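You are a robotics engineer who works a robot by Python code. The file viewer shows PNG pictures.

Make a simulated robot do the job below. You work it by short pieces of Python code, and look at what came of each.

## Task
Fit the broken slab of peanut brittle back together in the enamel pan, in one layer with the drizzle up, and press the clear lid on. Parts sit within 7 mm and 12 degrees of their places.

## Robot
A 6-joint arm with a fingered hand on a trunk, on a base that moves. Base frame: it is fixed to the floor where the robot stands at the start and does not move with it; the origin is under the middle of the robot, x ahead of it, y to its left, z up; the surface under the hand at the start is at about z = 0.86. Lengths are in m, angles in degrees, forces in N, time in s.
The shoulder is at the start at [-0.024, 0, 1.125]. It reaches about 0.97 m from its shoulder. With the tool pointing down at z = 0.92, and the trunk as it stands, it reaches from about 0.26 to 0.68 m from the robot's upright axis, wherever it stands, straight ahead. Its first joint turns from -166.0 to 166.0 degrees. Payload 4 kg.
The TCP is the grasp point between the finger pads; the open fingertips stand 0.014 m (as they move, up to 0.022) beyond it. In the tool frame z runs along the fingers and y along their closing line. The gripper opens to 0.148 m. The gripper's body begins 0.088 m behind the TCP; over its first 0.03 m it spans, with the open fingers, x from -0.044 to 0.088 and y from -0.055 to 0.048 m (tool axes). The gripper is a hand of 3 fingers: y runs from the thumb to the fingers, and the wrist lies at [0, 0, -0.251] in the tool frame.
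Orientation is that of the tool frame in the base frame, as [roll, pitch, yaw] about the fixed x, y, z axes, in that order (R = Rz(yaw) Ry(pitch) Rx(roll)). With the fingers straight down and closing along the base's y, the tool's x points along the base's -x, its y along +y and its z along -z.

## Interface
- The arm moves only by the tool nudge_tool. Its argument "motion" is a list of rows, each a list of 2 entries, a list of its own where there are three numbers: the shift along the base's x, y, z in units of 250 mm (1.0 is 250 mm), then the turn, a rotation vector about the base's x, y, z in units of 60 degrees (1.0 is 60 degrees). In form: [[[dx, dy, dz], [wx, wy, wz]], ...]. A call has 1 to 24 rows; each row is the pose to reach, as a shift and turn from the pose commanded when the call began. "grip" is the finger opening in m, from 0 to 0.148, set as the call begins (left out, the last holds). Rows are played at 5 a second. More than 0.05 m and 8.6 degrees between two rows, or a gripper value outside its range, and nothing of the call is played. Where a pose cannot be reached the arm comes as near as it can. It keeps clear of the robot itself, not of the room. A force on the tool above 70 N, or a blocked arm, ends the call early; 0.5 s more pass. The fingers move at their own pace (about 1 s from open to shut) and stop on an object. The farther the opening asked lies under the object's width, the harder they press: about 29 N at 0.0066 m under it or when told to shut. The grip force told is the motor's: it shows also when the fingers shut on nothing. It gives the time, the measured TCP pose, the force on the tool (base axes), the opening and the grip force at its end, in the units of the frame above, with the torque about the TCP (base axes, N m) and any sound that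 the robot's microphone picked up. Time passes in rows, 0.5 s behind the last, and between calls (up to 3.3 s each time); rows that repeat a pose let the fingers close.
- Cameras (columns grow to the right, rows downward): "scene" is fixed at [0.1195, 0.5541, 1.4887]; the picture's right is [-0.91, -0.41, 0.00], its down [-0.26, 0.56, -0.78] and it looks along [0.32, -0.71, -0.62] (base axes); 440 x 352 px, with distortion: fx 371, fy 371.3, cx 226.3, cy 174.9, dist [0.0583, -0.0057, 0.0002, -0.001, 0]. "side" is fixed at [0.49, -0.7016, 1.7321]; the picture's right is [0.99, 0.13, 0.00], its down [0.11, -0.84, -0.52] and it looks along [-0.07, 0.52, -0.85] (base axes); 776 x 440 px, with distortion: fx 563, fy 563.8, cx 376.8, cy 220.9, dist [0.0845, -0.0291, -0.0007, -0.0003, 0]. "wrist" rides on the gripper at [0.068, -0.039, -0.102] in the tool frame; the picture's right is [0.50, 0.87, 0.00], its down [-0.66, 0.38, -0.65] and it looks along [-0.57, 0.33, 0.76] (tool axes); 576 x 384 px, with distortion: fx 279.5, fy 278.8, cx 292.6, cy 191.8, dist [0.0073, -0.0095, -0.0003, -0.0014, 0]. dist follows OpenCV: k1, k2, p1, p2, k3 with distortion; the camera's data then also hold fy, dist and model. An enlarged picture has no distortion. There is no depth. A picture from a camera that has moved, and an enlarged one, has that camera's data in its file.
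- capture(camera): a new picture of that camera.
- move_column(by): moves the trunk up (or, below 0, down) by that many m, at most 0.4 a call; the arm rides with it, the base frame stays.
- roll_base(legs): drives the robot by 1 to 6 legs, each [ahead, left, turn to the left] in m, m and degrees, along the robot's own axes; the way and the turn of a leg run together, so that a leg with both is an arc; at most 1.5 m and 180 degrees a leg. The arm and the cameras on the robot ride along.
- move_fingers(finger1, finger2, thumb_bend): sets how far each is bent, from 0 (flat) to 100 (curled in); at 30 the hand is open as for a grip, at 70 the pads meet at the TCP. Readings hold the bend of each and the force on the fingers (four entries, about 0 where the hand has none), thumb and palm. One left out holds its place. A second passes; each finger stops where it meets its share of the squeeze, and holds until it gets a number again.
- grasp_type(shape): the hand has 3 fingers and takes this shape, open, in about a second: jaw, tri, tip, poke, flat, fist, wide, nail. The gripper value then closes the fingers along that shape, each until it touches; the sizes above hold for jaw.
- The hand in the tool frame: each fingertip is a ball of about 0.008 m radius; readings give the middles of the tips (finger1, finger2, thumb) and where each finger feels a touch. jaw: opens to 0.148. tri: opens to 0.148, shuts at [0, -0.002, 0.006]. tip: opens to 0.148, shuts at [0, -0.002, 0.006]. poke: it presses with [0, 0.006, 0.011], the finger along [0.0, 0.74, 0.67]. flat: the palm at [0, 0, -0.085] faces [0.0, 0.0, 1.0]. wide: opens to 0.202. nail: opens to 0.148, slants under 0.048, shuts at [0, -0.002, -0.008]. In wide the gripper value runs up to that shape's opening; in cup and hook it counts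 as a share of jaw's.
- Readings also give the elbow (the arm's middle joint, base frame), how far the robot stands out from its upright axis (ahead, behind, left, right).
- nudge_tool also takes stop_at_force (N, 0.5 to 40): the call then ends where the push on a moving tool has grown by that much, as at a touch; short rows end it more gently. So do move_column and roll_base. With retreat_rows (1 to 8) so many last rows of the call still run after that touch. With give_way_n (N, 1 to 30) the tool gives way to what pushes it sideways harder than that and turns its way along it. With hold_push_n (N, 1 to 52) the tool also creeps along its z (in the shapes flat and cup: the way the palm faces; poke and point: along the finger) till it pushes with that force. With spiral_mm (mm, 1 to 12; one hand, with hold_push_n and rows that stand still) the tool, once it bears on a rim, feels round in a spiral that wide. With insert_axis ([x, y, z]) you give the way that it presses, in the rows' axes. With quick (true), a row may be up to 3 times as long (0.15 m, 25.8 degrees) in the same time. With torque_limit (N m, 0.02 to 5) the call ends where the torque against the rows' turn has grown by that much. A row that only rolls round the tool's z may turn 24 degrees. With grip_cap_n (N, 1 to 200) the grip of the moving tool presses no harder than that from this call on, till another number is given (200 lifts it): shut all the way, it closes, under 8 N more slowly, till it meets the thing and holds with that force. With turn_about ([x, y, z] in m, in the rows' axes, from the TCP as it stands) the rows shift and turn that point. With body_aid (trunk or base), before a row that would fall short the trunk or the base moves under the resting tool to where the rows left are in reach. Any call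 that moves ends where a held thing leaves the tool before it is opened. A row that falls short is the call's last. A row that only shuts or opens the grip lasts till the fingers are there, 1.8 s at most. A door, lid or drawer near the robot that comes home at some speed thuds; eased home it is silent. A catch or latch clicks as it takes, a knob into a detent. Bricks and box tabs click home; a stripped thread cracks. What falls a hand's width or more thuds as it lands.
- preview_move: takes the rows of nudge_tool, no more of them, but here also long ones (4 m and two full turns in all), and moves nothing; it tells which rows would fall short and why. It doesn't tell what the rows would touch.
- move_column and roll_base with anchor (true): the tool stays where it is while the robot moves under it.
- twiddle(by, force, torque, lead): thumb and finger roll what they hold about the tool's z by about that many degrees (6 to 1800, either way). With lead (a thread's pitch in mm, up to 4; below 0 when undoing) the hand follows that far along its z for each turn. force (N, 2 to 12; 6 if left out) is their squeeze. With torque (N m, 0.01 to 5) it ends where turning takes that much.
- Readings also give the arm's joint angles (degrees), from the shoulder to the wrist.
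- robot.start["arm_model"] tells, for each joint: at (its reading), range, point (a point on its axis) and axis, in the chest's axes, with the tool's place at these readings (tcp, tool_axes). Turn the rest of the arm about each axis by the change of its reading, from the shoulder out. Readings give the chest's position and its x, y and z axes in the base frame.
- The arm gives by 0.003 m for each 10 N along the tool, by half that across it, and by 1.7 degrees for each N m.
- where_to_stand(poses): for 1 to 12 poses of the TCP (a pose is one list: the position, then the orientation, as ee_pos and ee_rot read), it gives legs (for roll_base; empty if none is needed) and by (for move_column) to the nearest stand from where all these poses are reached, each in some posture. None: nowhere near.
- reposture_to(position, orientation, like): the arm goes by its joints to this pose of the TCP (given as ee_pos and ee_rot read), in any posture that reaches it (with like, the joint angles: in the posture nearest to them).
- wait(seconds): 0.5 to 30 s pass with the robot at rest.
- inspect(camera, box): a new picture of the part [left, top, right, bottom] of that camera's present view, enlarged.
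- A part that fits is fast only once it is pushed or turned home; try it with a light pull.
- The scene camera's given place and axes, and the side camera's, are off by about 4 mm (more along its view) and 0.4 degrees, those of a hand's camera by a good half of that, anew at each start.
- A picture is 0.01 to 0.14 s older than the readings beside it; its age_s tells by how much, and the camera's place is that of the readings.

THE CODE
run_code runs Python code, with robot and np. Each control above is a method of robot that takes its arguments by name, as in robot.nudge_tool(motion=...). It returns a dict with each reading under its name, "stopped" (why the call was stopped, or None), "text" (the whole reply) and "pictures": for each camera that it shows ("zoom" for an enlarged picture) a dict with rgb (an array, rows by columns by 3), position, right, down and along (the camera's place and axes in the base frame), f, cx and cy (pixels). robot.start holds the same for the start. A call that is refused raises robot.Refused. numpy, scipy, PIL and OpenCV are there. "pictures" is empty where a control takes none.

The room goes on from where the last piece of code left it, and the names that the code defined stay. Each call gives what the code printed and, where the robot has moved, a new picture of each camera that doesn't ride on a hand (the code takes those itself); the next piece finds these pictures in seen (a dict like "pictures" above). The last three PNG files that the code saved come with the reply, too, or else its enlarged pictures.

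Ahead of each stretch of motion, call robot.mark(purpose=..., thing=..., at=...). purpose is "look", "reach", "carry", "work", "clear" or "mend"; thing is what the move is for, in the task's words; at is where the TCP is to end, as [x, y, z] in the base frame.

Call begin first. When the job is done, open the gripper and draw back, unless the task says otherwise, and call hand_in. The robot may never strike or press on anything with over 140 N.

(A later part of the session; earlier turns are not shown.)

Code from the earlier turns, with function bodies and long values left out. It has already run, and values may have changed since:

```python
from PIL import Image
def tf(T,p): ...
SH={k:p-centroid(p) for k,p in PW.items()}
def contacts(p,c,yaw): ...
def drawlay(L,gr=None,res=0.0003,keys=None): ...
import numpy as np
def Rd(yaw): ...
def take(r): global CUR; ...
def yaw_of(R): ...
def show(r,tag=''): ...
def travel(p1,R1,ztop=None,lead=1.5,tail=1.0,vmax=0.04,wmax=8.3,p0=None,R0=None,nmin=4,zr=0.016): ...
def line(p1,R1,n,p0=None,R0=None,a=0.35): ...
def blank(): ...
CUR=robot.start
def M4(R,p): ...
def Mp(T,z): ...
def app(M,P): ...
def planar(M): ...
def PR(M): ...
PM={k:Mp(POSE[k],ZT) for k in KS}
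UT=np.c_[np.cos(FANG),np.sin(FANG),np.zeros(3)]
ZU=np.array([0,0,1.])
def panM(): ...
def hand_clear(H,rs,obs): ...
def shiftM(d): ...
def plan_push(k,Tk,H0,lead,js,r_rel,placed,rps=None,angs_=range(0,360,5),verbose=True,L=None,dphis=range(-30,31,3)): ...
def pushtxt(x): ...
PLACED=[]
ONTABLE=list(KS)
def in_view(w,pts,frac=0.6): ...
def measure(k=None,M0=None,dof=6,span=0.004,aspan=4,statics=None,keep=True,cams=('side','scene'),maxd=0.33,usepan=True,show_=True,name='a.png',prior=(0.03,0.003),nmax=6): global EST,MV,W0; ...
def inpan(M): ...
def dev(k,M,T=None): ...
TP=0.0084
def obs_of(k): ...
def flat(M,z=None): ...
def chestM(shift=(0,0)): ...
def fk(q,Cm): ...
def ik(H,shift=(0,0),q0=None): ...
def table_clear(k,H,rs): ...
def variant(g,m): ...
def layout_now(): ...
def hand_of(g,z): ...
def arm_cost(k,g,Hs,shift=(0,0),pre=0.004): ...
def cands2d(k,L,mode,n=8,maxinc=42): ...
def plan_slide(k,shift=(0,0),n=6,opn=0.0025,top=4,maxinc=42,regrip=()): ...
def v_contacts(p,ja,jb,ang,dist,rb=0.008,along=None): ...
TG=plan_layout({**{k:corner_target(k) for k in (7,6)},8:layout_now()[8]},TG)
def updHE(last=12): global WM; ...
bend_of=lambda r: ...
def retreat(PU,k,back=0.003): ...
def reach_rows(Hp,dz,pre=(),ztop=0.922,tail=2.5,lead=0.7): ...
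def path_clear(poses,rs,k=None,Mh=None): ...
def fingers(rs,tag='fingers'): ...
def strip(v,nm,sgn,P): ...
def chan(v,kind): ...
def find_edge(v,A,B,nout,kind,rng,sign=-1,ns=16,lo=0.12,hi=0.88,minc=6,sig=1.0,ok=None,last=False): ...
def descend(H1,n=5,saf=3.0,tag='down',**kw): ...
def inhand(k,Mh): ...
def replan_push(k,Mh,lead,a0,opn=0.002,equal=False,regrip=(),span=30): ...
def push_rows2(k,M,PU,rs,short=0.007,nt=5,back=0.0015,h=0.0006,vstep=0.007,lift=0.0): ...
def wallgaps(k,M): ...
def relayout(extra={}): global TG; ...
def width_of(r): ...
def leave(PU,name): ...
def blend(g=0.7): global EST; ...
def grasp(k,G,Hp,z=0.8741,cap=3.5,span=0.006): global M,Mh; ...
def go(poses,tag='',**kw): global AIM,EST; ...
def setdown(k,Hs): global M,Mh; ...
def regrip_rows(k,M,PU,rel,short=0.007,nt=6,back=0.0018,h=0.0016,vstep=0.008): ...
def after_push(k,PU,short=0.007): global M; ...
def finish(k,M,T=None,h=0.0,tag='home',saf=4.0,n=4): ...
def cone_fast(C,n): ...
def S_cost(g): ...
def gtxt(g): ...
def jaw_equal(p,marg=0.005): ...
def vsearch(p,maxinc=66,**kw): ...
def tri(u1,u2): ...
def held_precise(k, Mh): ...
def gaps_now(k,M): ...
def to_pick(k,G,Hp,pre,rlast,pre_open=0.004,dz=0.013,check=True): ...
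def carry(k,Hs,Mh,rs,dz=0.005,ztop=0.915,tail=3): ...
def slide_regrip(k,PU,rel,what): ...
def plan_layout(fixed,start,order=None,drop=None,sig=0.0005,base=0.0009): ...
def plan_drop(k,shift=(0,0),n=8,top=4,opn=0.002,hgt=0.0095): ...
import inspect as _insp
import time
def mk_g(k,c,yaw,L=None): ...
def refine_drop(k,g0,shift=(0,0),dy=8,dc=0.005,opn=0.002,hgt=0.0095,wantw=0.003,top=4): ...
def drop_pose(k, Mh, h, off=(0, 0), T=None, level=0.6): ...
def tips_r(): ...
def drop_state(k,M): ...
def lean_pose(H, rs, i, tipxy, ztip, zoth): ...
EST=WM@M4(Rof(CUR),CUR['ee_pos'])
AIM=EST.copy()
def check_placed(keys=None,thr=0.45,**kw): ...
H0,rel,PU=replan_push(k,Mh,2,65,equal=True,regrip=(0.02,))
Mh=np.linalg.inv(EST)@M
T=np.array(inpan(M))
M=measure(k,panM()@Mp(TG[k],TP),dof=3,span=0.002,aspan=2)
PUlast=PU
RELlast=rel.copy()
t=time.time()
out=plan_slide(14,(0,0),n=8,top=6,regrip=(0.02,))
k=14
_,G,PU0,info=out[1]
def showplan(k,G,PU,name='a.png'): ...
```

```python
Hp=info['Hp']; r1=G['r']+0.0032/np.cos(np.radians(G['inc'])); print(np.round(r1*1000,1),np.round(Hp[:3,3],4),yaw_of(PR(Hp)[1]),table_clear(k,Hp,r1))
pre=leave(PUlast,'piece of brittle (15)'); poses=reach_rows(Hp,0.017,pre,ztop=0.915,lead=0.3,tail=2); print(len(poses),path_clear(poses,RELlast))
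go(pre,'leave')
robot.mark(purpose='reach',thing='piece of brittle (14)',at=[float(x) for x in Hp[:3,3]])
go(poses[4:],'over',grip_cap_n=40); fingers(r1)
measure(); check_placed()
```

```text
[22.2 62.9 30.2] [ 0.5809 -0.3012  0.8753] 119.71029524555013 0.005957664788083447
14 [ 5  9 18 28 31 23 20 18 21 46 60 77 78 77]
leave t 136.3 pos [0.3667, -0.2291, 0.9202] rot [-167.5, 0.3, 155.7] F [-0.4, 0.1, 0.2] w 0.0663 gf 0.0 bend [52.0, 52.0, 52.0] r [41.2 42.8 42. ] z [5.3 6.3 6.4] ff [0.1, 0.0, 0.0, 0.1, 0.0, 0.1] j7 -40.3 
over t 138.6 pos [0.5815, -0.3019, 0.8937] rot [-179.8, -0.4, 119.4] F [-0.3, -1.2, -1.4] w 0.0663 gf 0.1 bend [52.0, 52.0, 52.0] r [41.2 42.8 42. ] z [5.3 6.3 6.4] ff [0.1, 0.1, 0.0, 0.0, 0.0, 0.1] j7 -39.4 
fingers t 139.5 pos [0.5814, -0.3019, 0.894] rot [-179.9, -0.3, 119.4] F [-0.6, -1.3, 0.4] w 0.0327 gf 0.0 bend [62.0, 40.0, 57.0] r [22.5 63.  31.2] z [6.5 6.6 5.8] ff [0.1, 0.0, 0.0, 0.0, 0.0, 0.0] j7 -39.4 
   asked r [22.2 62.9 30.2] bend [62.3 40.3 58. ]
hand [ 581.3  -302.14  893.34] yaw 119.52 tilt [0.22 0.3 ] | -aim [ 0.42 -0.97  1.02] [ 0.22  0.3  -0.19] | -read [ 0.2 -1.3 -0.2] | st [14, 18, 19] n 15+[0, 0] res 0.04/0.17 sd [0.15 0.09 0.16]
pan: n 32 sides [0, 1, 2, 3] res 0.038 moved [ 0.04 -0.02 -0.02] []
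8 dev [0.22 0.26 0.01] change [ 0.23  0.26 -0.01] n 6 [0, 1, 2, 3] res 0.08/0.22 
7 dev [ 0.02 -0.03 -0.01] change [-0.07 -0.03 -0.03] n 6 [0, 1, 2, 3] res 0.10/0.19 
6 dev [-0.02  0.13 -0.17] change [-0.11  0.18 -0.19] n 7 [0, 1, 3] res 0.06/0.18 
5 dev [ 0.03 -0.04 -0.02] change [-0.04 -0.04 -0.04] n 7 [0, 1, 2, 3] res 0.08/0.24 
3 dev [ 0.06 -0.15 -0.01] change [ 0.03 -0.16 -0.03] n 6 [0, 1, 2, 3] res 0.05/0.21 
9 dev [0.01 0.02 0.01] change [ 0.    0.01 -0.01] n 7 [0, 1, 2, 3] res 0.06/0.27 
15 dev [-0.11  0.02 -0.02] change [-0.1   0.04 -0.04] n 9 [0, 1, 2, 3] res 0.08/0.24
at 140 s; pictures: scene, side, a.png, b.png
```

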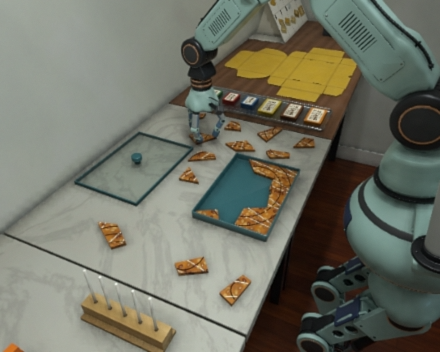

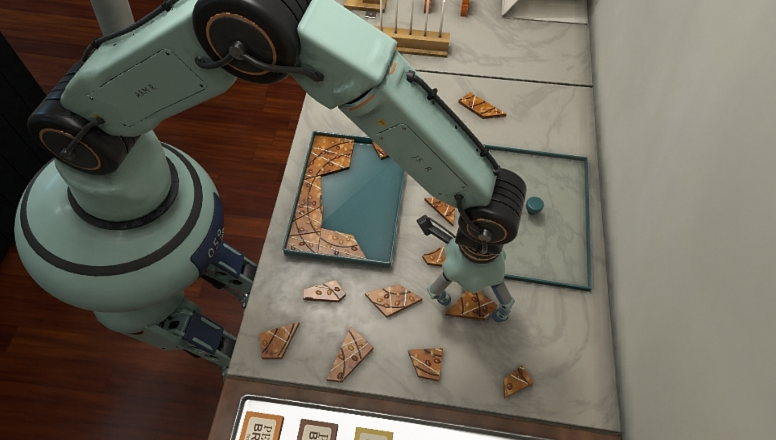

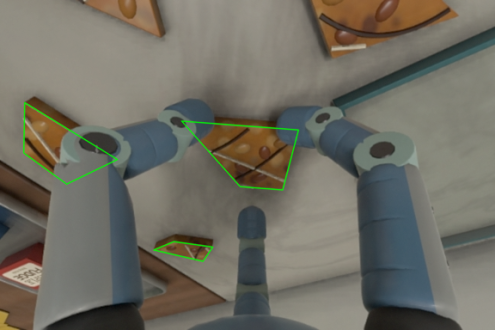

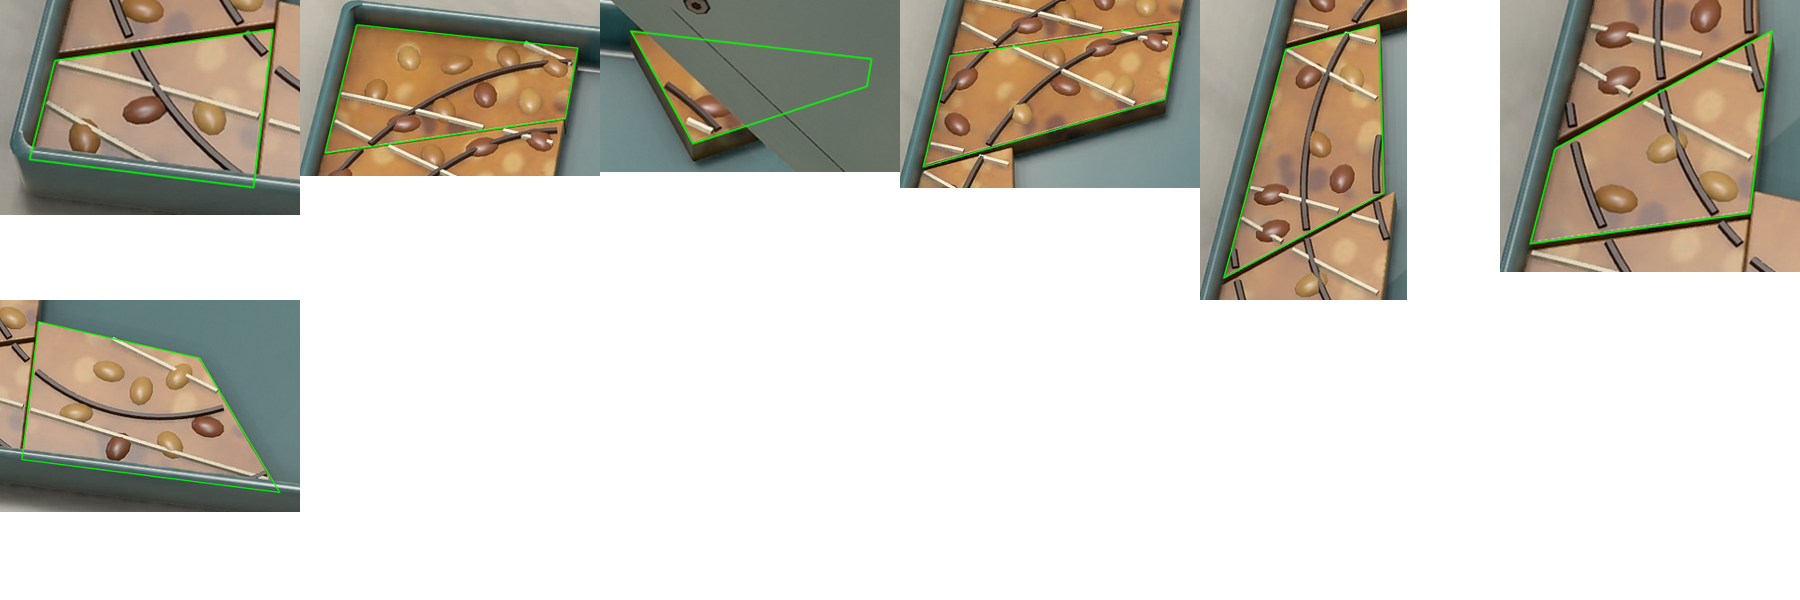

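```python
def grasp_u(k,G,Hp,z=0.8744,cap=6.5,over=0.0028):
    global M,Mh
    H1=Hp.copy(); H1[2,3]=z; blend()
    descend(H1,n=5,saf=5.0,grip_cap_n=cap)
    fingers(G['r']-np.minimum(0.0045,over/np.cos(np.radians(G['inc']))),'close')
    M=measure(k,PM[k],span=0.004,aspan=5); Mh=np.linalg.inv(EST)@M; inhand(k,Mh); print('shift',np.round((M-PM[k])[:3,3]*1000,2),np.round(np.degrees(planar(M)[0]-planar(PM[k])[0]),1),CUR.get('touch'))
grasp_u(k,G,Hp)
```

```text
down t 140.9 pos [0.5794, -0.3025, 0.8751] rot [-179.8, 0.2, 119.4] F [-0.3, 0.7, 1.7] w 0.0326 gf 0.9 bend [62.0, 40.0, 57.0] r [22.5 63.  31.2] z [6.5 6.6 5.8] ff [2.4, 0.2, 0.0, 0.1, 0.1, 0.1] j7 -38.8 
close t 141.9 pos [0.5779, -0.3024, 0.877] rot [-179.4, 0.2, 119.5] F [-2.9, -1.0, 7.7] w 0.0282 gf 4.2 bend [63.0, 43.0, 61.0] r [20.7 58.4 28.5] z [5.9 5.8 8.3] ff [0.0, 0.2, 0.0, 0.1, 7.2, 0.0] j7 -38.4 
   asked r [12.1 56.9 18.1] bend [67.8 43.6 64.5]
hand [ 578.78 -301.79  876.82] yaw 119.49 tilt [-0.41  0.44] | -aim [-2.1  -0.62  2.42] [-0.41  0.44 -0.22] | -read [ 1.4 -0.6  0.1] | st [18, 19] n 10+[5, 10] res 0.03/0.14 sd [0.17 0.11 0.16]
 piece 14: ztop 869.00 tilt [-0.19  0.06] sd [0.31 0.15 0.14 0.12 0.07 0.1 ]
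in hand [-17.38  10.73   7.75] [-179.78    0.38  119.46] tips (array([9.  , 8.18, 9.74]), array([ 1.85,  1.81, -0.26]))
shift [-2.31  1.54 -0.12] 0.0 [None, None, [0.0012, -0.0319, 0.0166]]
at 142 s; pictures: scene, side, a.png
```

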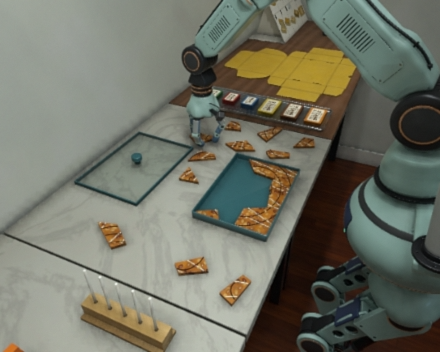

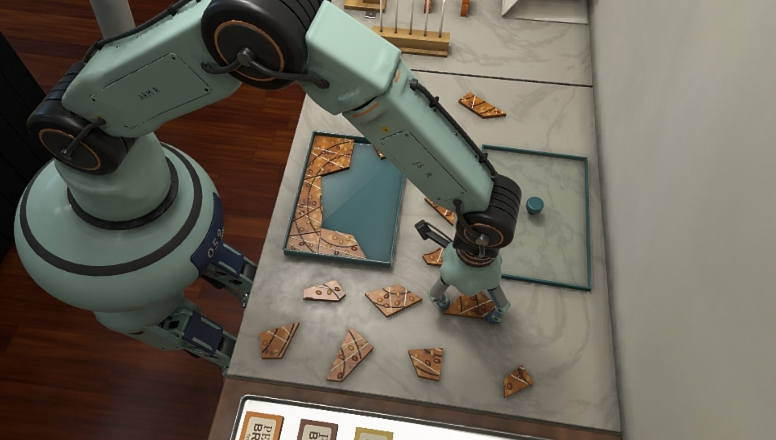

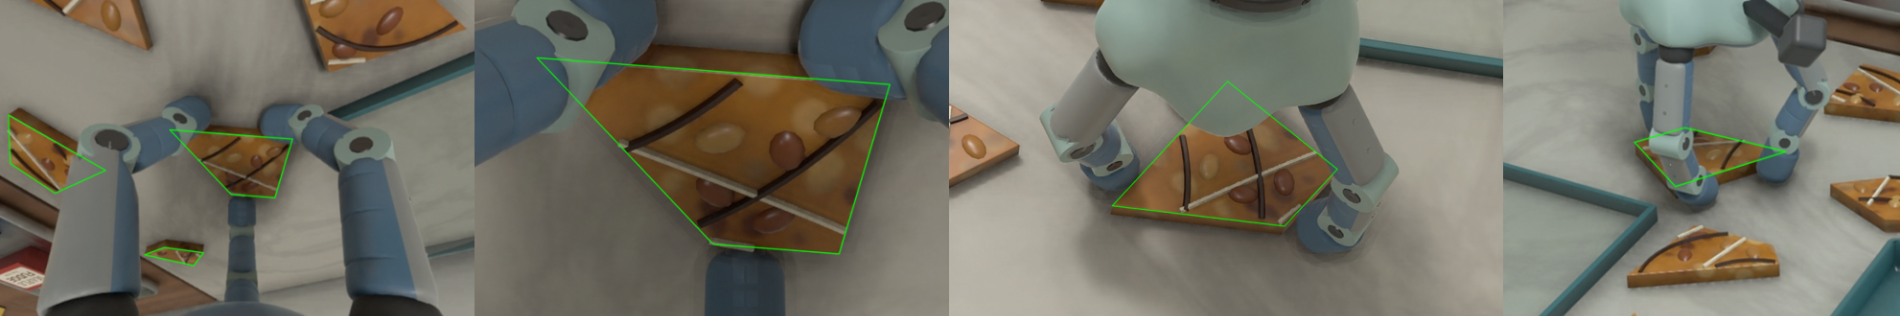

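```python
robot.mark(purpose='mend',thing='piece of brittle (14): free the thumb from the table',at=[float(x) for x in AIM[:3,3]+[0,0,0.002]])
EST=AIM.copy(); p0,R0=PR(EST)
go([(p0+[-0.0005,0.0004,0.002],R0)],'ease')
M=measure(k,M,span=0.002,aspan=3,show_=False); Mh=np.linalg.inv(EST)@M; inhand(k,Mh); print(CUR.get('touch')); blank()
```

```text
ease t 142.6 pos [0.5795, -0.2993, 0.877] rot [-179.6, 0.2, 119.5] F [-0.5, -1.3, 2.3] w 0.0258 gf 1.3 bend [63.0, 43.0, 62.0] r [20.7 58.4 26.5] z [5.9 5.8 8.7] ff [0.0, 0.0, 0.0, 0.0, 3.0, 0.0] j7 -38.4 
hand [ 578.9  -299.81  876.79] yaw 119.56 tilt [-0.36  0.28] | -aim [-1.48  0.96  0.39] [-0.36  0.28 -0.15] | -read [-0.2 -1.5 -0.1] | st [18, 19] n 10+[5, 10] res 0.03/0.12 sd [0.16 0.11 0.17]
 piece 14: ztop 869.02 tilt [-0.15  0.08] sd [0.33 0.15 0.15 0.13 0.07 0.1 ]
in hand [-17.96   9.49   7.75] [-179.8     0.21  118.96] tips (array([8.87, 8.19, 8.02]), array([ 1.8,  1.9, -0.8]))
[None, None, [0.0016, -0.0292, 0.0172]]
at 143 s; pictures: scene, side, z.png
```

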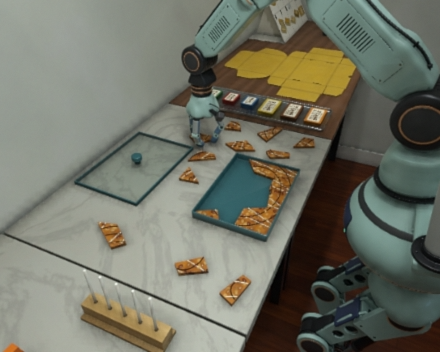

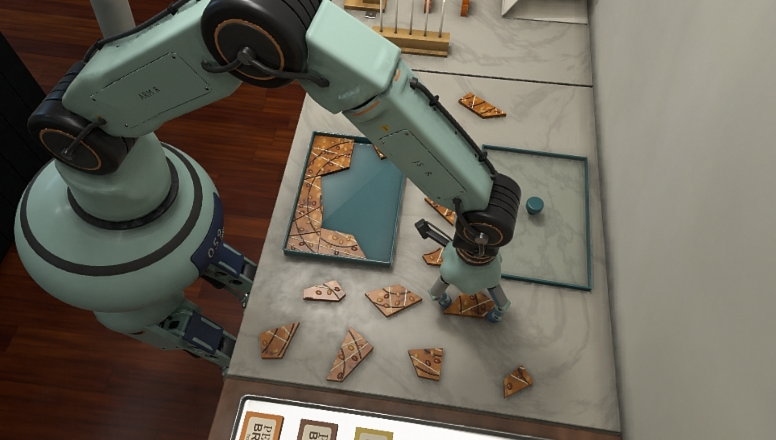

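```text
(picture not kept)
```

```python
r=take(robot.move_fingers(thumb_bend=float(bend_of(np.array([0.0275]))[0]))); show(r,'relax')
M=measure(k,M,span=0.002,aspan=3,show_=False); Mh=np.linalg.inv(EST)@M; inhand(k,Mh); print(CUR.get('touch')); blank()
```

```text
relax t 143.7 pos [0.5798, -0.2988, 0.8772] rot [-179.7, 0.2, 119.4] F [0.3, 1.1, 3.0] w 0.0312 gf 1.7 bend [63.0, 43.0, 60.0] r [20.7 57.6 31.1] z [5.9 5.8 9.8] ff [0.0, 0.1, 0.1, 0.0, 3.2, 0.1] j7 -38.5 
hand [ 579.17 -299.32  876.92] yaw 119.51 tilt [-0.29  0.17] | -aim [-1.2   1.45  0.52] [-0.29  0.17 -0.2 ] | -read [ 0.2 -1.6 -0.2] | st [18, 19] n 10+[5, 9] res 0.03/0.13 sd [0.16 0.11 0.17]
 piece 14: ztop 869.01 tilt [-0.06  0.09] sd [0.32 0.16 0.14 0.12 0.07 0.1 ]
in hand [-18.07   8.88   7.92] [-1.7977e+02  8.0000e-02  1.1890e+02] tips (array([ 8.69,  7.57, 10.59]), array([ 1.91,  2.15, -1.81]))
[None, None, [0.0019, -0.0353, 0.0168]]
at 144 s; pictures: scene, side, z.png
```

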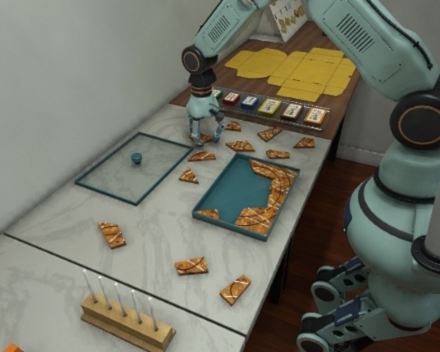

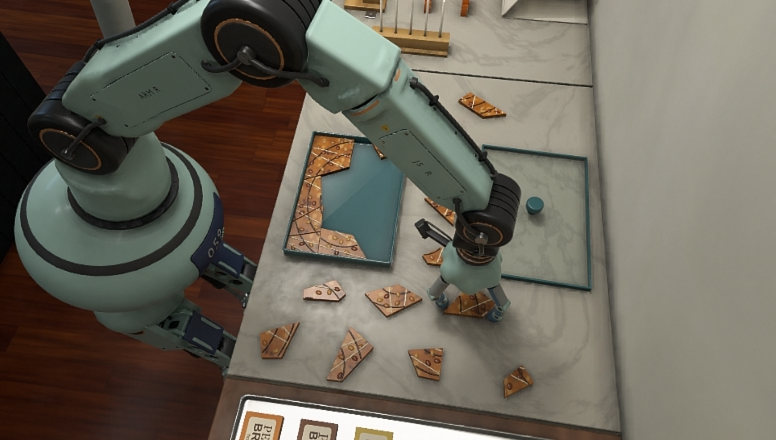

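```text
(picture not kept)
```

```python
p0,R0=PR(EST); EST=AIM.copy(); p0,R0=PR(EST)
go(line(p0+[0,0,0.005],R0,2),'lift',grip_cap_n=40)
M=measure(k,M,dof=3,span=0.002,aspan=3); Mh=np.linalg.inv(EST)@M; inhand(k,Mh); print(CUR.get('touch'),CUR['fingertips'])
```

```text
lift t 144.6 pos [0.5795, -0.3008, 0.8818] rot [-179.8, 0.1, 119.4] F [0.7, 0.6, -0.1] w 0.0291 gf 0.1 bend [63.0, 43.0, 59.0] r [20.7 57.6 29.7] z [5.9 5.8 7.3] ff [0.1, 0.0, 0.1, 0.1, 0.0, 0.0] j7 -38.6 
hand [ 579.7  -300.27  881.08] yaw 119.51 tilt [-0.22  0.12] | -aim [-0.68  0.5  -0.32] [-0.22  0.12 -0.2 ] | -read [ 0.2 -0.5 -0.3] | st [18, 19] n 10+[5, 10] res 0.03/0.15 sd [0.15 0.1  0.15]
 piece 14: ztop 869.01 tilt [-0.06  0.09] sd [0.13 0.11 0.06]
in hand [-17.     8.91  12.07] [-1.7985e+02  2.0000e-02  1.1892e+02] tips (array([7.75, 8.52, 8.32]), array([6.1 , 6.31, 4.8 ]))
None [[0.018, 0.0102, 0.0059], [-0.0502, 0.0282, 0.0058], [-0.0006, -0.0297, 0.0073]]
at 145 s; pictures: scene, side, a.png
```

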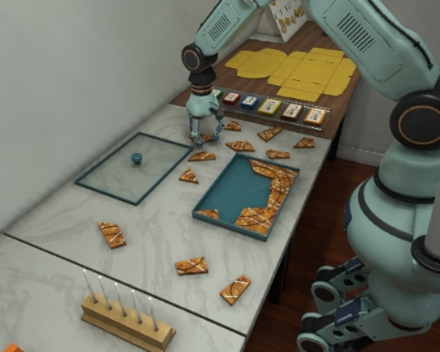

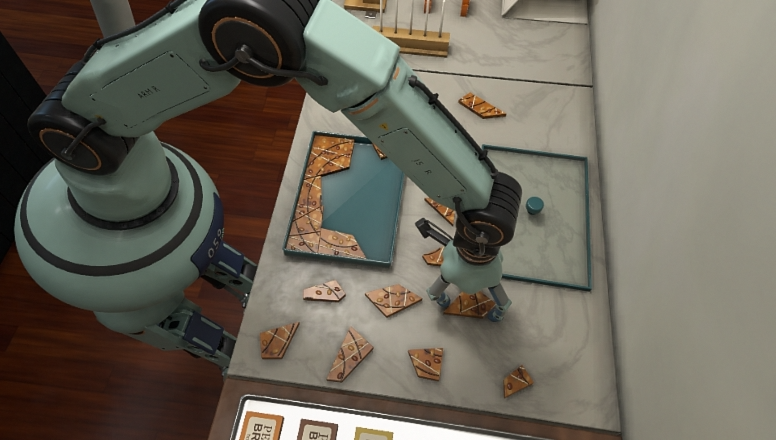

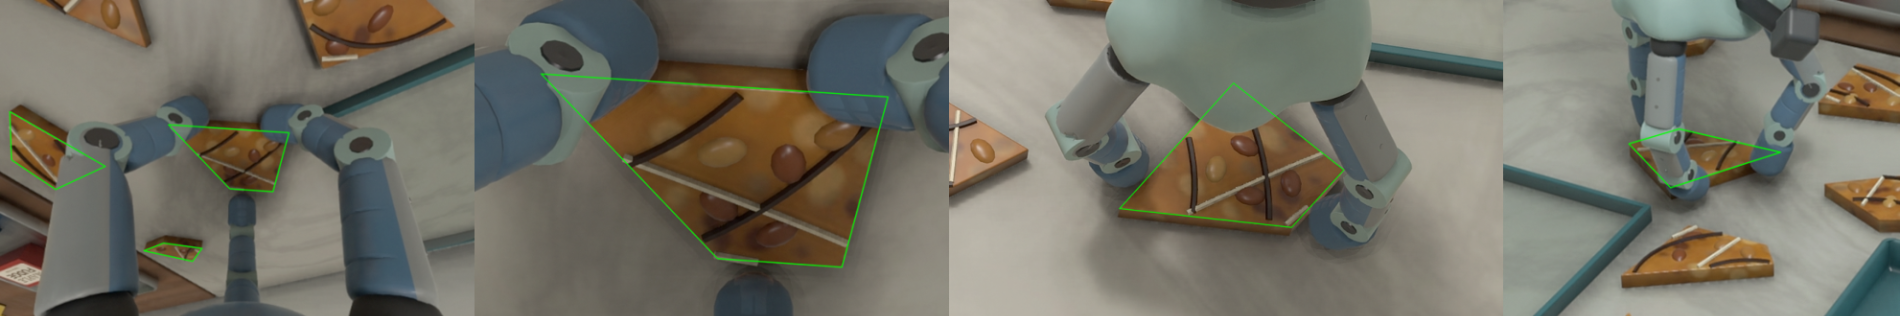

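```python
PM[k]=M.copy(); Hp=M@np.linalg.inv(np.linalg.inv(Hp)@info.get('M0',PM0[k])) if False else Hp
# same grip, on the piece as it lies now
Tg=layout_now()[k]; Hrel=np.linalg.inv(Mp(Tg,TP))@hand_of(G,0.0142); Hp=M@Hrel; Hp=M4(Rd(yaw_of(PR(Hp)[1])),Hp[:3,3]); print(np.round(Hp[:3,3],4),yaw_of(PR(Hp)[1]))
robot.mark(purpose='reach',thing='piece of brittle (14)',at=[float(x) for x in Hp[:3,3]])
fingers(r1)
H1=Hp.copy(); H1[2,3]=0.8757; blend()
descend(H1,n=3,saf=3.0,grip_cap_n=4.0); measure(show_=False); print(CUR.get('touch')); blank()
```

```text
[ 0.5777 -0.2988  0.8748] 120.29881434516534
fingers t 145.5 pos [0.5795, -0.3007, 0.8819] rot [-179.8, 0.1, 119.4] F [-0.1, 0.5, 0.1] w 0.0325 gf 0.1 bend [62.0, 40.0, 57.0] r [22.9 62.3 32.1] z [6.8 6.5 6. ] ff [0.1, 0.0, 0.0, 0.0, 0.0, 0.1] j7 -38.6 
   asked r [22.2 62.9 30.2] bend [62.3 40.3 58. ]
down t 146.5 pos [0.5781, -0.2997, 0.8762] rot [179.6, 0.2, 120.3] F [0.7, 1.3, 0.2] w 0.0325 gf 0.1 bend [62.0, 40.0, 57.0] r [22.9 62.3 32.1] z [6.8 6.5 6. ] ff [0.0, 0.0, 0.0, 0.0, 0.1, 0.0] j7 -39.7 
hand [ 578.31 -298.35  876.37] yaw 120.34 tilt [-0.03 -0.36] | -aim [0.66 0.49 0.67] [-0.03 -0.36  0.04] | -read [ 0.7 -0.5  0.5] | st [14, 18, 19] n 15+[0, 0] res 0.03/0.12 sd [0.16 0.08 0.16]
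None
at 147 s; pictures: scene, side, z.png
```

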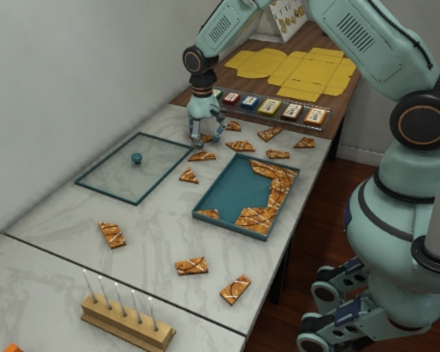

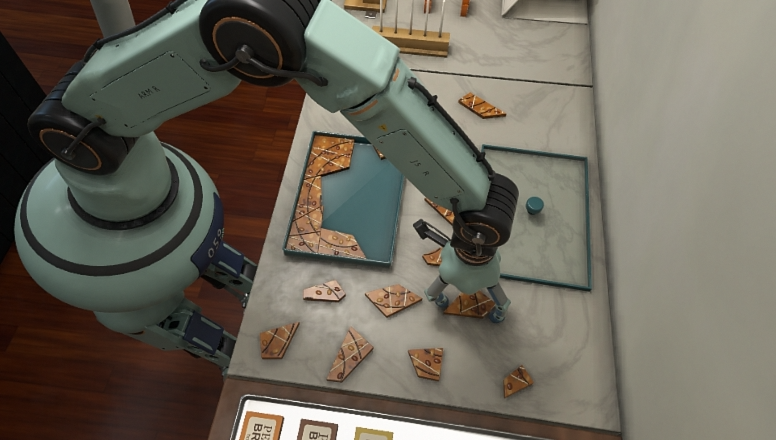

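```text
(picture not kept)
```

```python
fingers(G['r']-np.minimum(0.0045,0.003/np.cos(np.radians(G['inc']))),'close')
if min(CUR['finger forces'][i] for i in (0,1,4))<0.5: r=take(robot.wait(seconds=1.0)); show(r,'wait')
M=measure(k,PM[k],span=0.004,aspan=5); Mh=np.linalg.inv(EST)@M; inhand(k,Mh); print('shift',np.round((M-PM[k])[:3,3]*1000,2),np.round(np.degrees(planar(M)[0]-planar(PM[k])[0]),1),CUR.get('touch'))
```

```text
close t 147.8 pos [0.578, -0.2998, 0.8762] rot [179.6, 0.2, 120.2] F [-0.3, 0.0, 0.1] w 0.0217 gf 0.4 bend [65.0, 43.0, 62.0] r [17.3 58.6 23.7] z [6.2 5.6 7.7] ff [0.1, 0.1, 0.0, 0.1, 0.1, 0.0] j7 -39.7 
   asked r [12.1 56.7 18.1] bend [67.8 43.7 64.5]
wait t 148.8 pos [0.578, -0.2997, 0.8762] rot [179.6, 0.2, 120.2] F [0.2, -1.1, 1.1] w 0.0135 gf 1.4 bend [66.0, 43.0, 64.0] r [14.8 58.6 19. ] z [5.8 5.6 5.3] ff [0.9, 1.6, 0.0, 0.0, 0.8, 0.1] j7 -39.7 
hand [ 578.43 -298.33  876.46] yaw 120.25 tilt [-0.  -0.3] | -aim [0.78 0.51 0.76] [-0.   -0.3  -0.05] | -read [ 0.7 -0.5  0.5] | st [18, 19] n 9+[5, 9] res 0.03/0.12 sd [0.19 0.12 0.18]
 piece 14: ztop 869.09 tilt [-0.04  0.08] sd [0.32 0.18 0.16 0.12 0.07 0.1 ]
in hand [-20.19   8.48   7.47] [179.98  -0.39 117.13] tips (array([7.17, 6.97, 6.95]), array([1.56, 2.08, 1.94]))
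shift [ 0.17 -0.78  0.08] 2.5 [[0.0069, 0.0114, 0.0067], [-0.045, 0.0261, 0.0071], [-0.0056, -0.0142, 0.0069]]
at 149 s; pictures: scene, side, a.png
```

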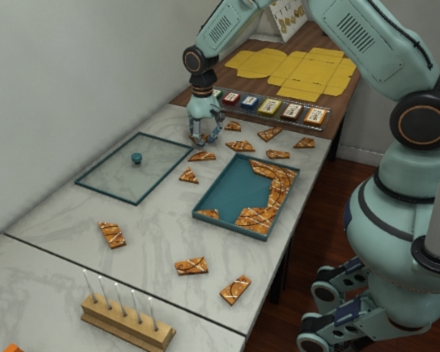

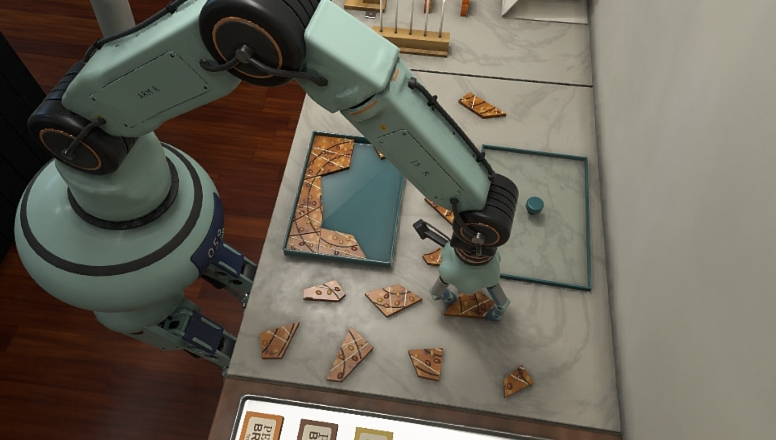

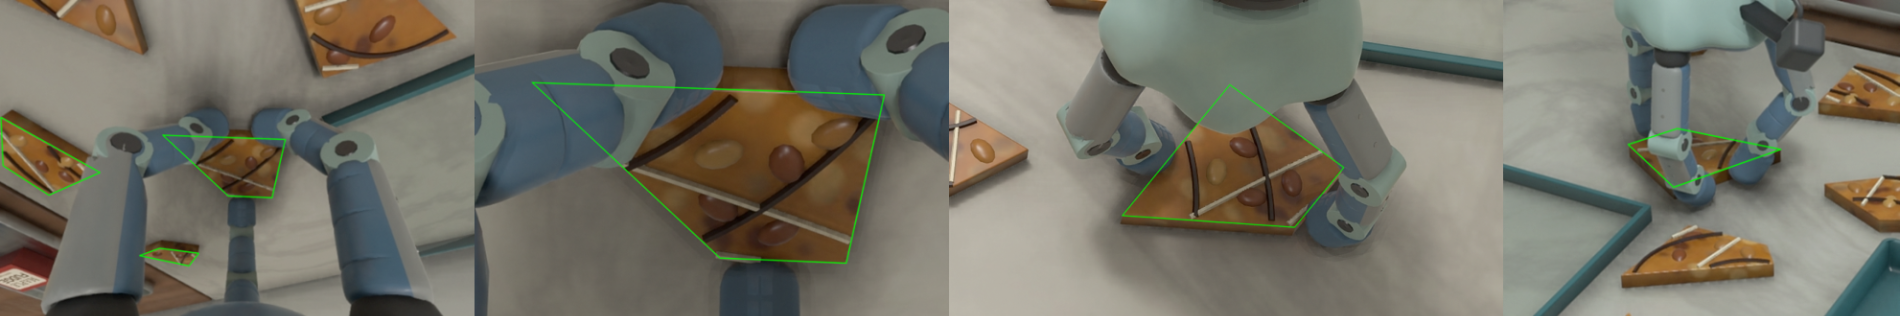

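```python
robot.mark(purpose='carry',thing='piece of brittle (14) into the pan',at=[0.41,-0.2,0.884])
blend(0.4); p0,R0=PR(EST); go(line(p0+[0,0,0.006],R0,2),'lift')
M=measure(k,lambda E:E@Mh); Mh=np.linalg.inv(EST)@M; inhand(k,Mh); X=held_precise(k,Mh); print(CUR.get('touch'))
```

```text
lift t 149.7 pos [0.5769, -0.2973, 0.8827] rot [179.6, 0.2, 120.2] F [0.2, 0.1, -0.3] w 0.0148 gf 1.0 bend [66.0, 42.0, 64.0] r [14.8 58.7 20.5] z [5.8 6.1 6.4] ff [1.5, 1.4, 0.0, 0.1, 0.0, 0.0] j7 -39.6 
hand [ 577.64 -297.37  882.53] yaw 120.28 tilt [ 0.03 -0.32] | -aim [-0.33  1.26  0.53] [ 0.03 -0.2   0.  ] | -read [ 0.6 -0.5  0.3] | st [18, 19] n 8+[5, 9] res 0.03/0.17 sd [0.18 0.11 0.17]
 piece 14: ztop 873.74 tilt [ 4.31 -3.64] sd [0.3  0.18 0.16 0.12 0.08 0.1 ]
in hand [-19.97   8.97   8.89] [-175.95    3.6   116.49] tips (array([6.98, 6.93, 8.37]), array([2.1 , 1.86, 4.35]))
in hand [-20.16   9.12   9.08] [-175.9     3.58  116.52] tips (array([7.23, 6.69, 8.61]), array([2.27, 2.08, 4.53]))
[[0.0074, 0.0098, 0.0072], [-0.0442, 0.0278, 0.0084], None]
at 150 s; pictures: scene, side, a.png
```

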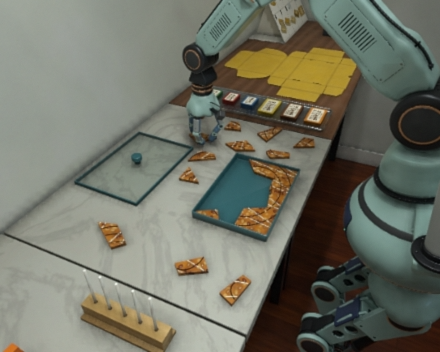

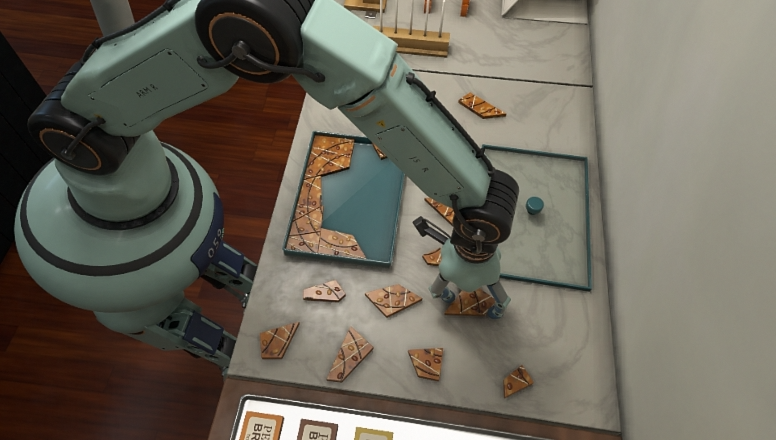

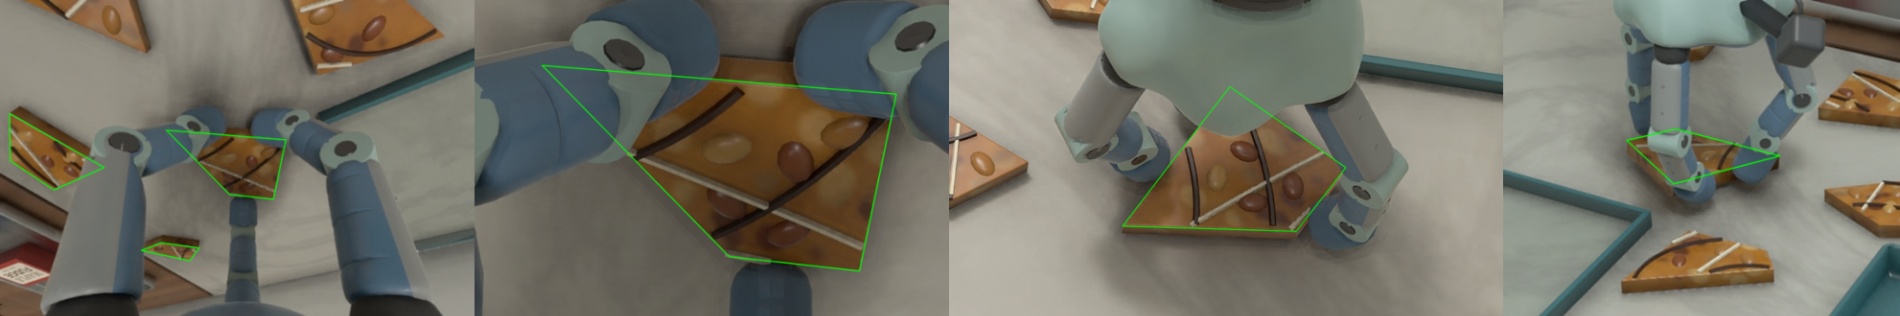

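```python
robot.mark(purpose='mend',thing='piece of brittle (14): seat the grip lower',at=[float(EST[0,3]),float(EST[1,3]),0.8752])
H1=M4(Rd(yaw_of(PR(EST)[1])),EST[:3,3]); H1[2,3]=0.8745; blend(0.7)
descend(H1,n=3,saf=6.0,grip_cap_n=7.0)
M=measure(k,PM[k],span=0.003,aspan=4); Mh=np.linalg.inv(EST)@M; inhand(k,Mh); print(CUR.get('touch'))
```

```text
down t 150.8 pos [0.5783, -0.298, 0.8751] rot [-179.8, 0.2, 120.2] F [0.2, 0.4, 0.2] w 0.0148 gf 1.2 bend [66.0, 42.0, 64.0] r [14.8 58.7 20.5] z [5.8 6.1 6.4] ff [0.6, 1.3, 0.1, 0.0, 0.3, 0.0] j7 -39.2 
hand [ 578.34 -298.26  875.93] yaw 120.26 tilt [-0.22  0.09] | -aim [ 0.71 -0.88  1.43] [-0.22  0.09 -0.02] | -read [ 0.9 -1.1  0.7] | st [18, 19] n 9+[5, 10] res 0.02/0.13 sd [0.19 0.11 0.18]
 piece 14: ztop 869.11 tilt [-0.1   0.05] sd [0.3  0.17 0.15 0.11 0.07 0.09]
in hand [-19.62   9.     6.84] [-1.7988e+02  5.0000e-02  1.1786e+02] tips (array([7.06, 7.03, 7.68]), array([1.  , 0.75, 0.46]))
[[0.0067, 0.0095, 0.0067], [-0.0434, 0.0288, 0.0053], [-0.0083, -0.0161, 0.0056]]
at 151 s; pictures: scene, side, a.png
```

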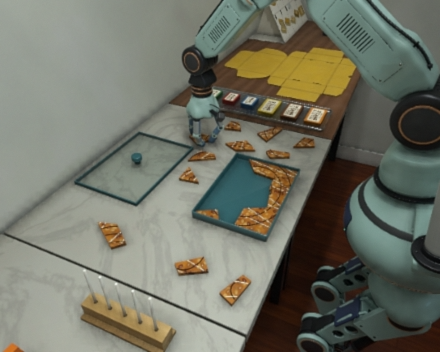

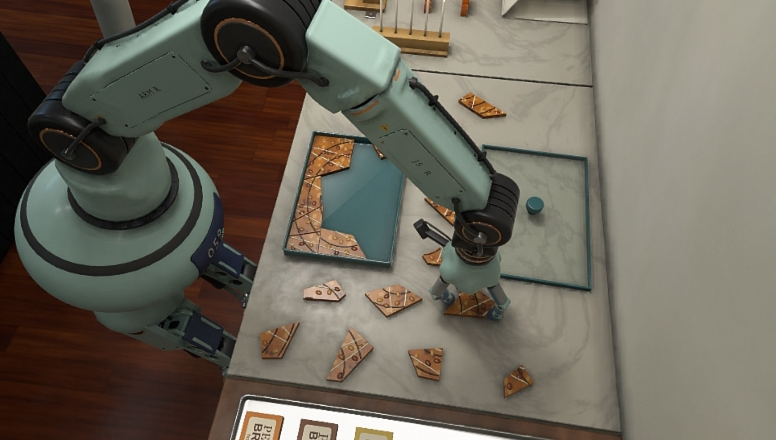

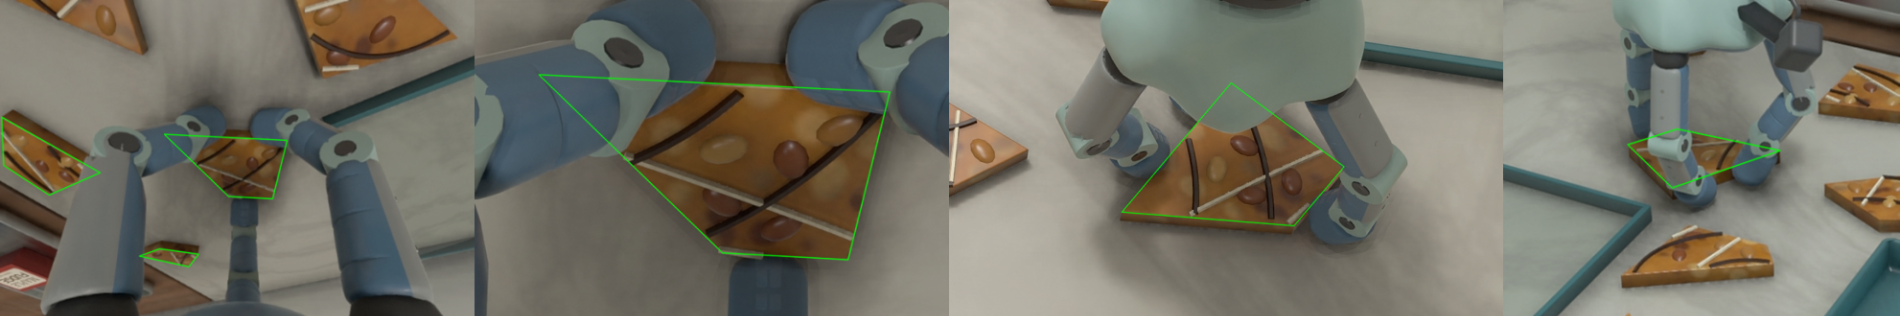

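```python
fingers(np.array([0.0118,0.0545,0.0158]),'close')
M=measure(k,M,span=0.002,aspan=3,show_=False); Mh=np.linalg.inv(EST)@M; inhand(k,Mh); print(CUR.get('touch'))
if min(CUR['finger forces'][i] for i in (0,1,4))>0.9:
    robot.mark(purpose='carry',thing='piece of brittle (14) into the pan',at=[0.41,-0.2,0.884])
    blend(0.4); p0,R0=PR(EST); go(line(p0+[0,0,0.007],R0,2),'lift')
    M=measure(k,lambda E:E@Mh); Mh=np.linalg.inv(EST)@M; inhand(k,Mh); print(CUR.get('touch'))
else: blank()
```

```text
close t 151.7 pos [0.5782, -0.2979, 0.8751] rot [-179.7, -0.4, 120.3] F [-1.2, -0.5, 0.9] w 0.0101 gf 3.5 bend [68.0, 42.0, 65.0] r [11.7 59.2 17.6] z [5.5 5.7 6. ] ff [1.6, 3.2, 0.1, 0.0, 1.7, 0.1] j7 -39.9 
   asked r [11.8 54.5 15.8] bend [67.9 44.9 65.8]
hand [ 578.49 -298.25  875.63] yaw 120.37 tilt [0.12 0.28] | -aim [ 0.85 -0.88  1.13] [0.12 0.28 0.09] | -read [ 0.9 -0.6  0.4] | st [18, 19] n 8+[3, 8] res 0.03/0.10 sd [0.23 0.14 0.21]
 piece 14: ztop 869.66 tilt [0.86 0.62] sd [0.38 0.27 0.16 0.14 0.08 0.12]
in hand [-21.36   7.2    5.85] [-179.26   -0.34  120.28] tips (array([5.83, 6.78, 6.45]), array([-0.09,  0.56, -0.42]))
[[0.0039, 0.01, 0.0049], [-0.0474, 0.0262, 0.0056], [-0.006, -0.0141, 0.0064]]
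lift t 152.5 pos [0.5774, -0.2994, 0.8827] rot [-179.7, -0.4, 120.3] F [-1.1, 0.7, -1.1] w 0.0098 gf 3.0 bend [68.0, 42.0, 65.0] r [12.4 59.2 17.6] z [4.9 5.7 6. ] ff [1.9, 3.0, 0.1, 0.0, 1.3, 0.0] j7 -39.9 
hand [ 578.46 -298.6   881.48] yaw 120.32 tilt [0.28 0.31] | -aim [ 0.49 -0.87 -0.47] [ 0.23  0.2  -0.  ] | -read [ 0.8 -0.5 -0.6] | st [18, 19] n 9+[4, 7] res 0.03/0.13 sd [0.17 0.11 0.18]
 piece 14: ztop 875.21 tilt [1.81 1.  ] sd [0.37 0.22 0.17 0.14 0.08 0.13]
in hand [-21.55   7.33   6.11] [-178.46   -0.67  119.45] tips (array([6.94, 6.63, 6.88]), array([ 0.27,  1.23, -0.44]))
[[0.0051, 0.0096, 0.0052], [-0.046, 0.0261, 0.0062], [-0.0063, -0.0142, 0.0063]]
at 153 s; pictures: scene, side, a.png
```

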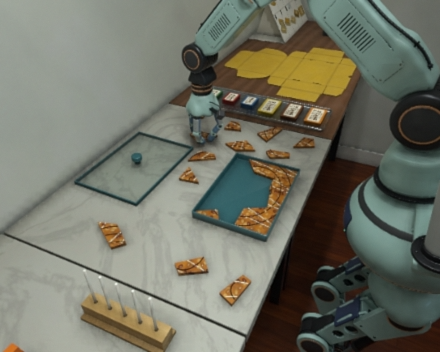

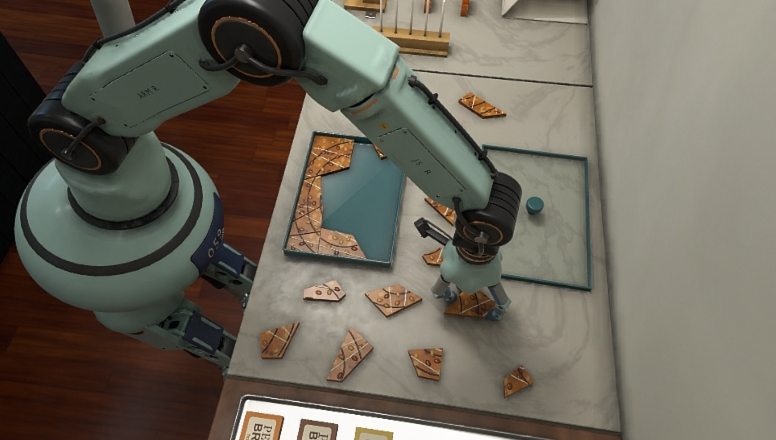

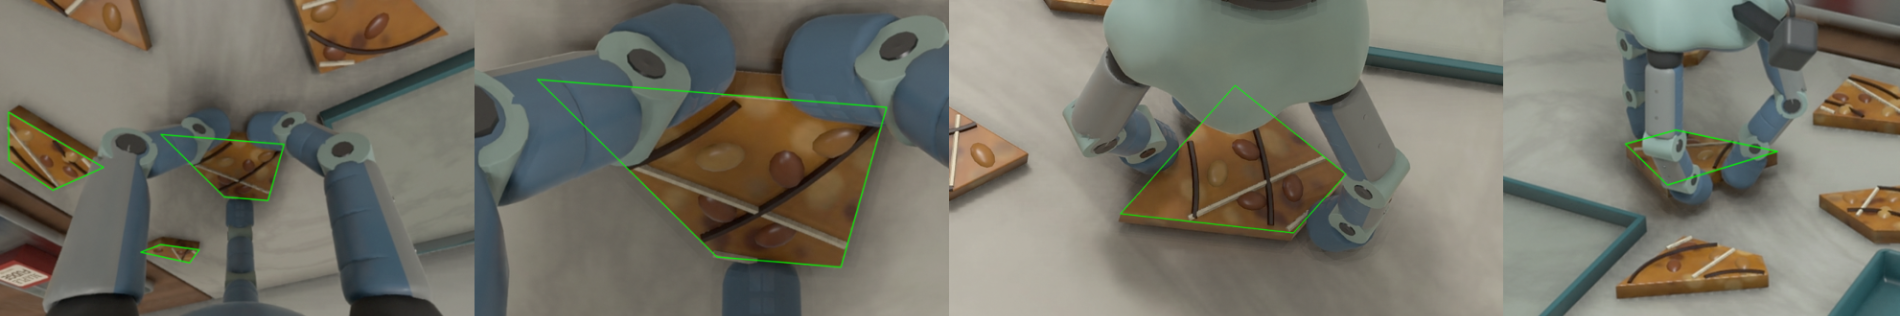

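```python
H0,rel,PU=replan_push(k,Mh,1,110,opn=0.003,equal=False,regrip=(0.02,0.017),span=20)
Hs=panM()@shiftM(-PU['d']*(PU['s']+0.002))@H0
showplan(k,dict(B=app(H0,UT*rel[:,None])[:,:2],c=H0[:2,3]),PU,'b.png')
print(np.round(Hs[:3,3],4), [np.round(x.min()*1000,1) for x in hand_clear(np.linalg.inv(panM())@Hs,rel,obs_of(k))])
```

```text
touch radii [14.8 60.8 19.9] [3 1 3] marg [12. 14. 28.] release [17.8 63.8 22.9]
cost 63 rp [17. 17. 17.] dphi 30 tilt 22 dir 115 s 38 cone 24 w 0.33 wall 2.8 obs 9.1 mid 6.7 mg 14 pc 10.1
[[-61.6  69.5  10.3]
 [-47.3  93.3  19.9]
 [-32.2  69.9  10.3]]
[ 0.4111 -0.17    0.8785] [np.float64(3.7), np.float64(5.0)]
at 153 s; pictures: b.png
```

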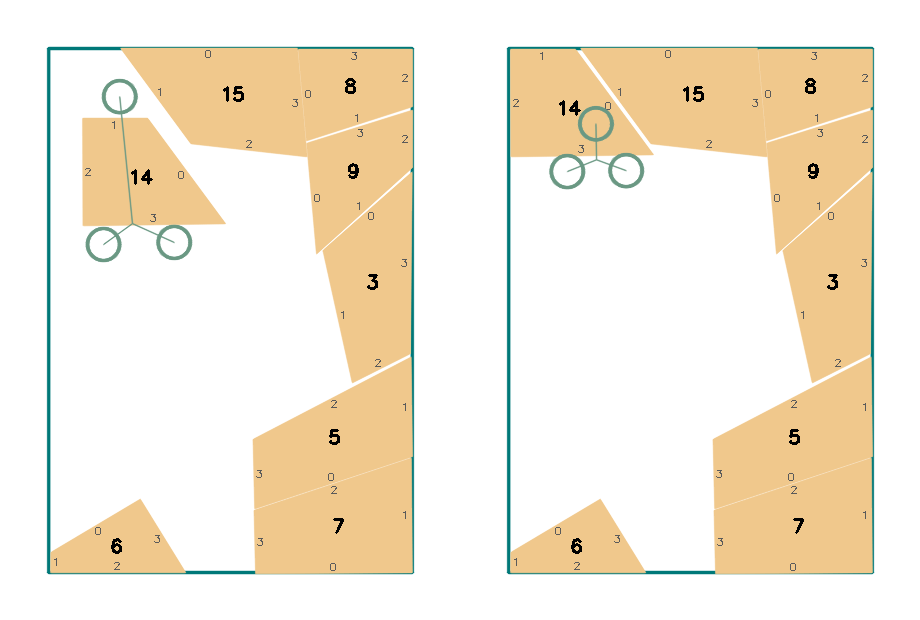

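```python
ctj=contacts(tf(TG[k],SH[k]),H0[:2,3],np.radians(yaw_of(PR(H0)[1])))['j']
for rr in ([0.0178,0.0638,0.0229],[0.019,0.063,0.023],[0.022,0.063,0.022]):
    rr=np.array(rr)
    res=plan_push(k,TG[k],H0,1,ctj,rr,PLACED,L=layout_now(),angs_=range(95,126,5),rps=[rr],verbose=False,dphis=range(-45,46,3))
    print(rr,[pushtxt(x) for x in res[:2]] if res else None)
```

```text
[0.0178 0.0638 0.0229] ['cost 68 rp [17.8 63.8 22.9] dphi 27 tilt 12 dir 105 s 60 cone 14 w 0.27 wall 0.6 obs 8.0 mid 0.2 mg 12 pc 16.6', 'cost 72 rp [17.8 63.8 22.9] dphi 30 tilt 12 dir 105 s 60 cone 14 w 0.23 wall 1.9 obs 7.2 mid 0.2 mg 11 pc 16.6']
[0.019 0.063 0.023] ['cost 70 rp [19. 63. 23.] dphi 27 tilt 12 dir 105 s 64 cone 14 w 0.29 wall 0.0 obs 7.9 mid 0.6 mg 12 pc 17.6', 'cost 70 rp [19. 63. 23.] dphi 30 tilt 12 dir 105 s 64 cone 14 w 0.25 wall 1.2 obs 7.1 mid 0.5 mg 10 pc 17.6']
[0.022 0.063 0.022] ['cost 69 rp [22. 63. 22.] dphi 33 tilt 12 dir 105 s 70 cone 14 w 0.26 wall 1.0 obs 6.9 mid 1.0 mg 10 pc 19.2', 'cost 74 rp [22. 63. 22.] dphi 36 tilt 12 dir 105 s 70 cone 14 w 0.23 wall 2.1 obs 6.3 mid 0.9 mg 8 pc 19.2']
at 153 s; pictures: none, as the robot has not moved
```

```python
blend(0.4); p1,R1=PR(Hs); p0,R0=PR(EST)
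path=travel(p1+[0,0,0.005],R1,ztop=0.912,lead=1.0,tail=3,p0=p0,R0=R0,zr=0.011); print(len(path),path_clear(path,rel,k,Mh))
robot.mark(purpose='carry',thing='piece of brittle (14) into the pan',at=[float(x) for x in p1]); ONTABLE.remove(k)
go(path,'carry')
M=measure(k,lambda E:E@Mh); Mh=np.linalg.inv(EST)@M; inhand(k,Mh); print(dev(k,M),gaps_now(k,M))
```

```text
13 [75 79 67 40 18 15 14 14 15 19 21 13  7]
carry t 154.7 pos [0.4516, -0.2015, 0.9134] rot [179.8, 0.1, 80.0] F [0.5, 1.3, 0.5] w 0.0114 gf 0.0 bend [67.0, 44.0, 65.0] r [12.  55.5 17.6] z [6.5 6.3 6. ] ff [0.0, 0.0, 0.0, 0.0, 0.0, 0.0] j7 13.5 STOP stopped in row 9: the held thing left the tool; the commanded pose is now the measured one
hand [ 453.42 -201.18  911.99] yaw 79.98 tilt [-0.07 -0.14] | -aim [ 42.33 -31.23  28.49] [-0.09 -0.13 14.73] | -read [ 1.3 -0.6 -1. ] | st [15, 11, 13, 12, 17] n 21+[0, 1] res 0.04/0.18 sd [0.13 0.12 0.18]
 piece 14: ztop 907.23 tilt [ 1.61 -0.49] sd [1.72 1.73 1.77 2.36 2.24 2.83]
in hand [-19.33  11.45   4.81] [-178.53   -0.89  122.95] tips (array([5.92, 3.05, 5.43]), array([-2.57, -0.64, -1.74]))
[-36.05  -7.23  11.22] ({}, {('y', 1): [7.46, 13.57], ('x', -1): [-40.28, -29.67]})
at 155 s; pictures: scene, side, a.png
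```

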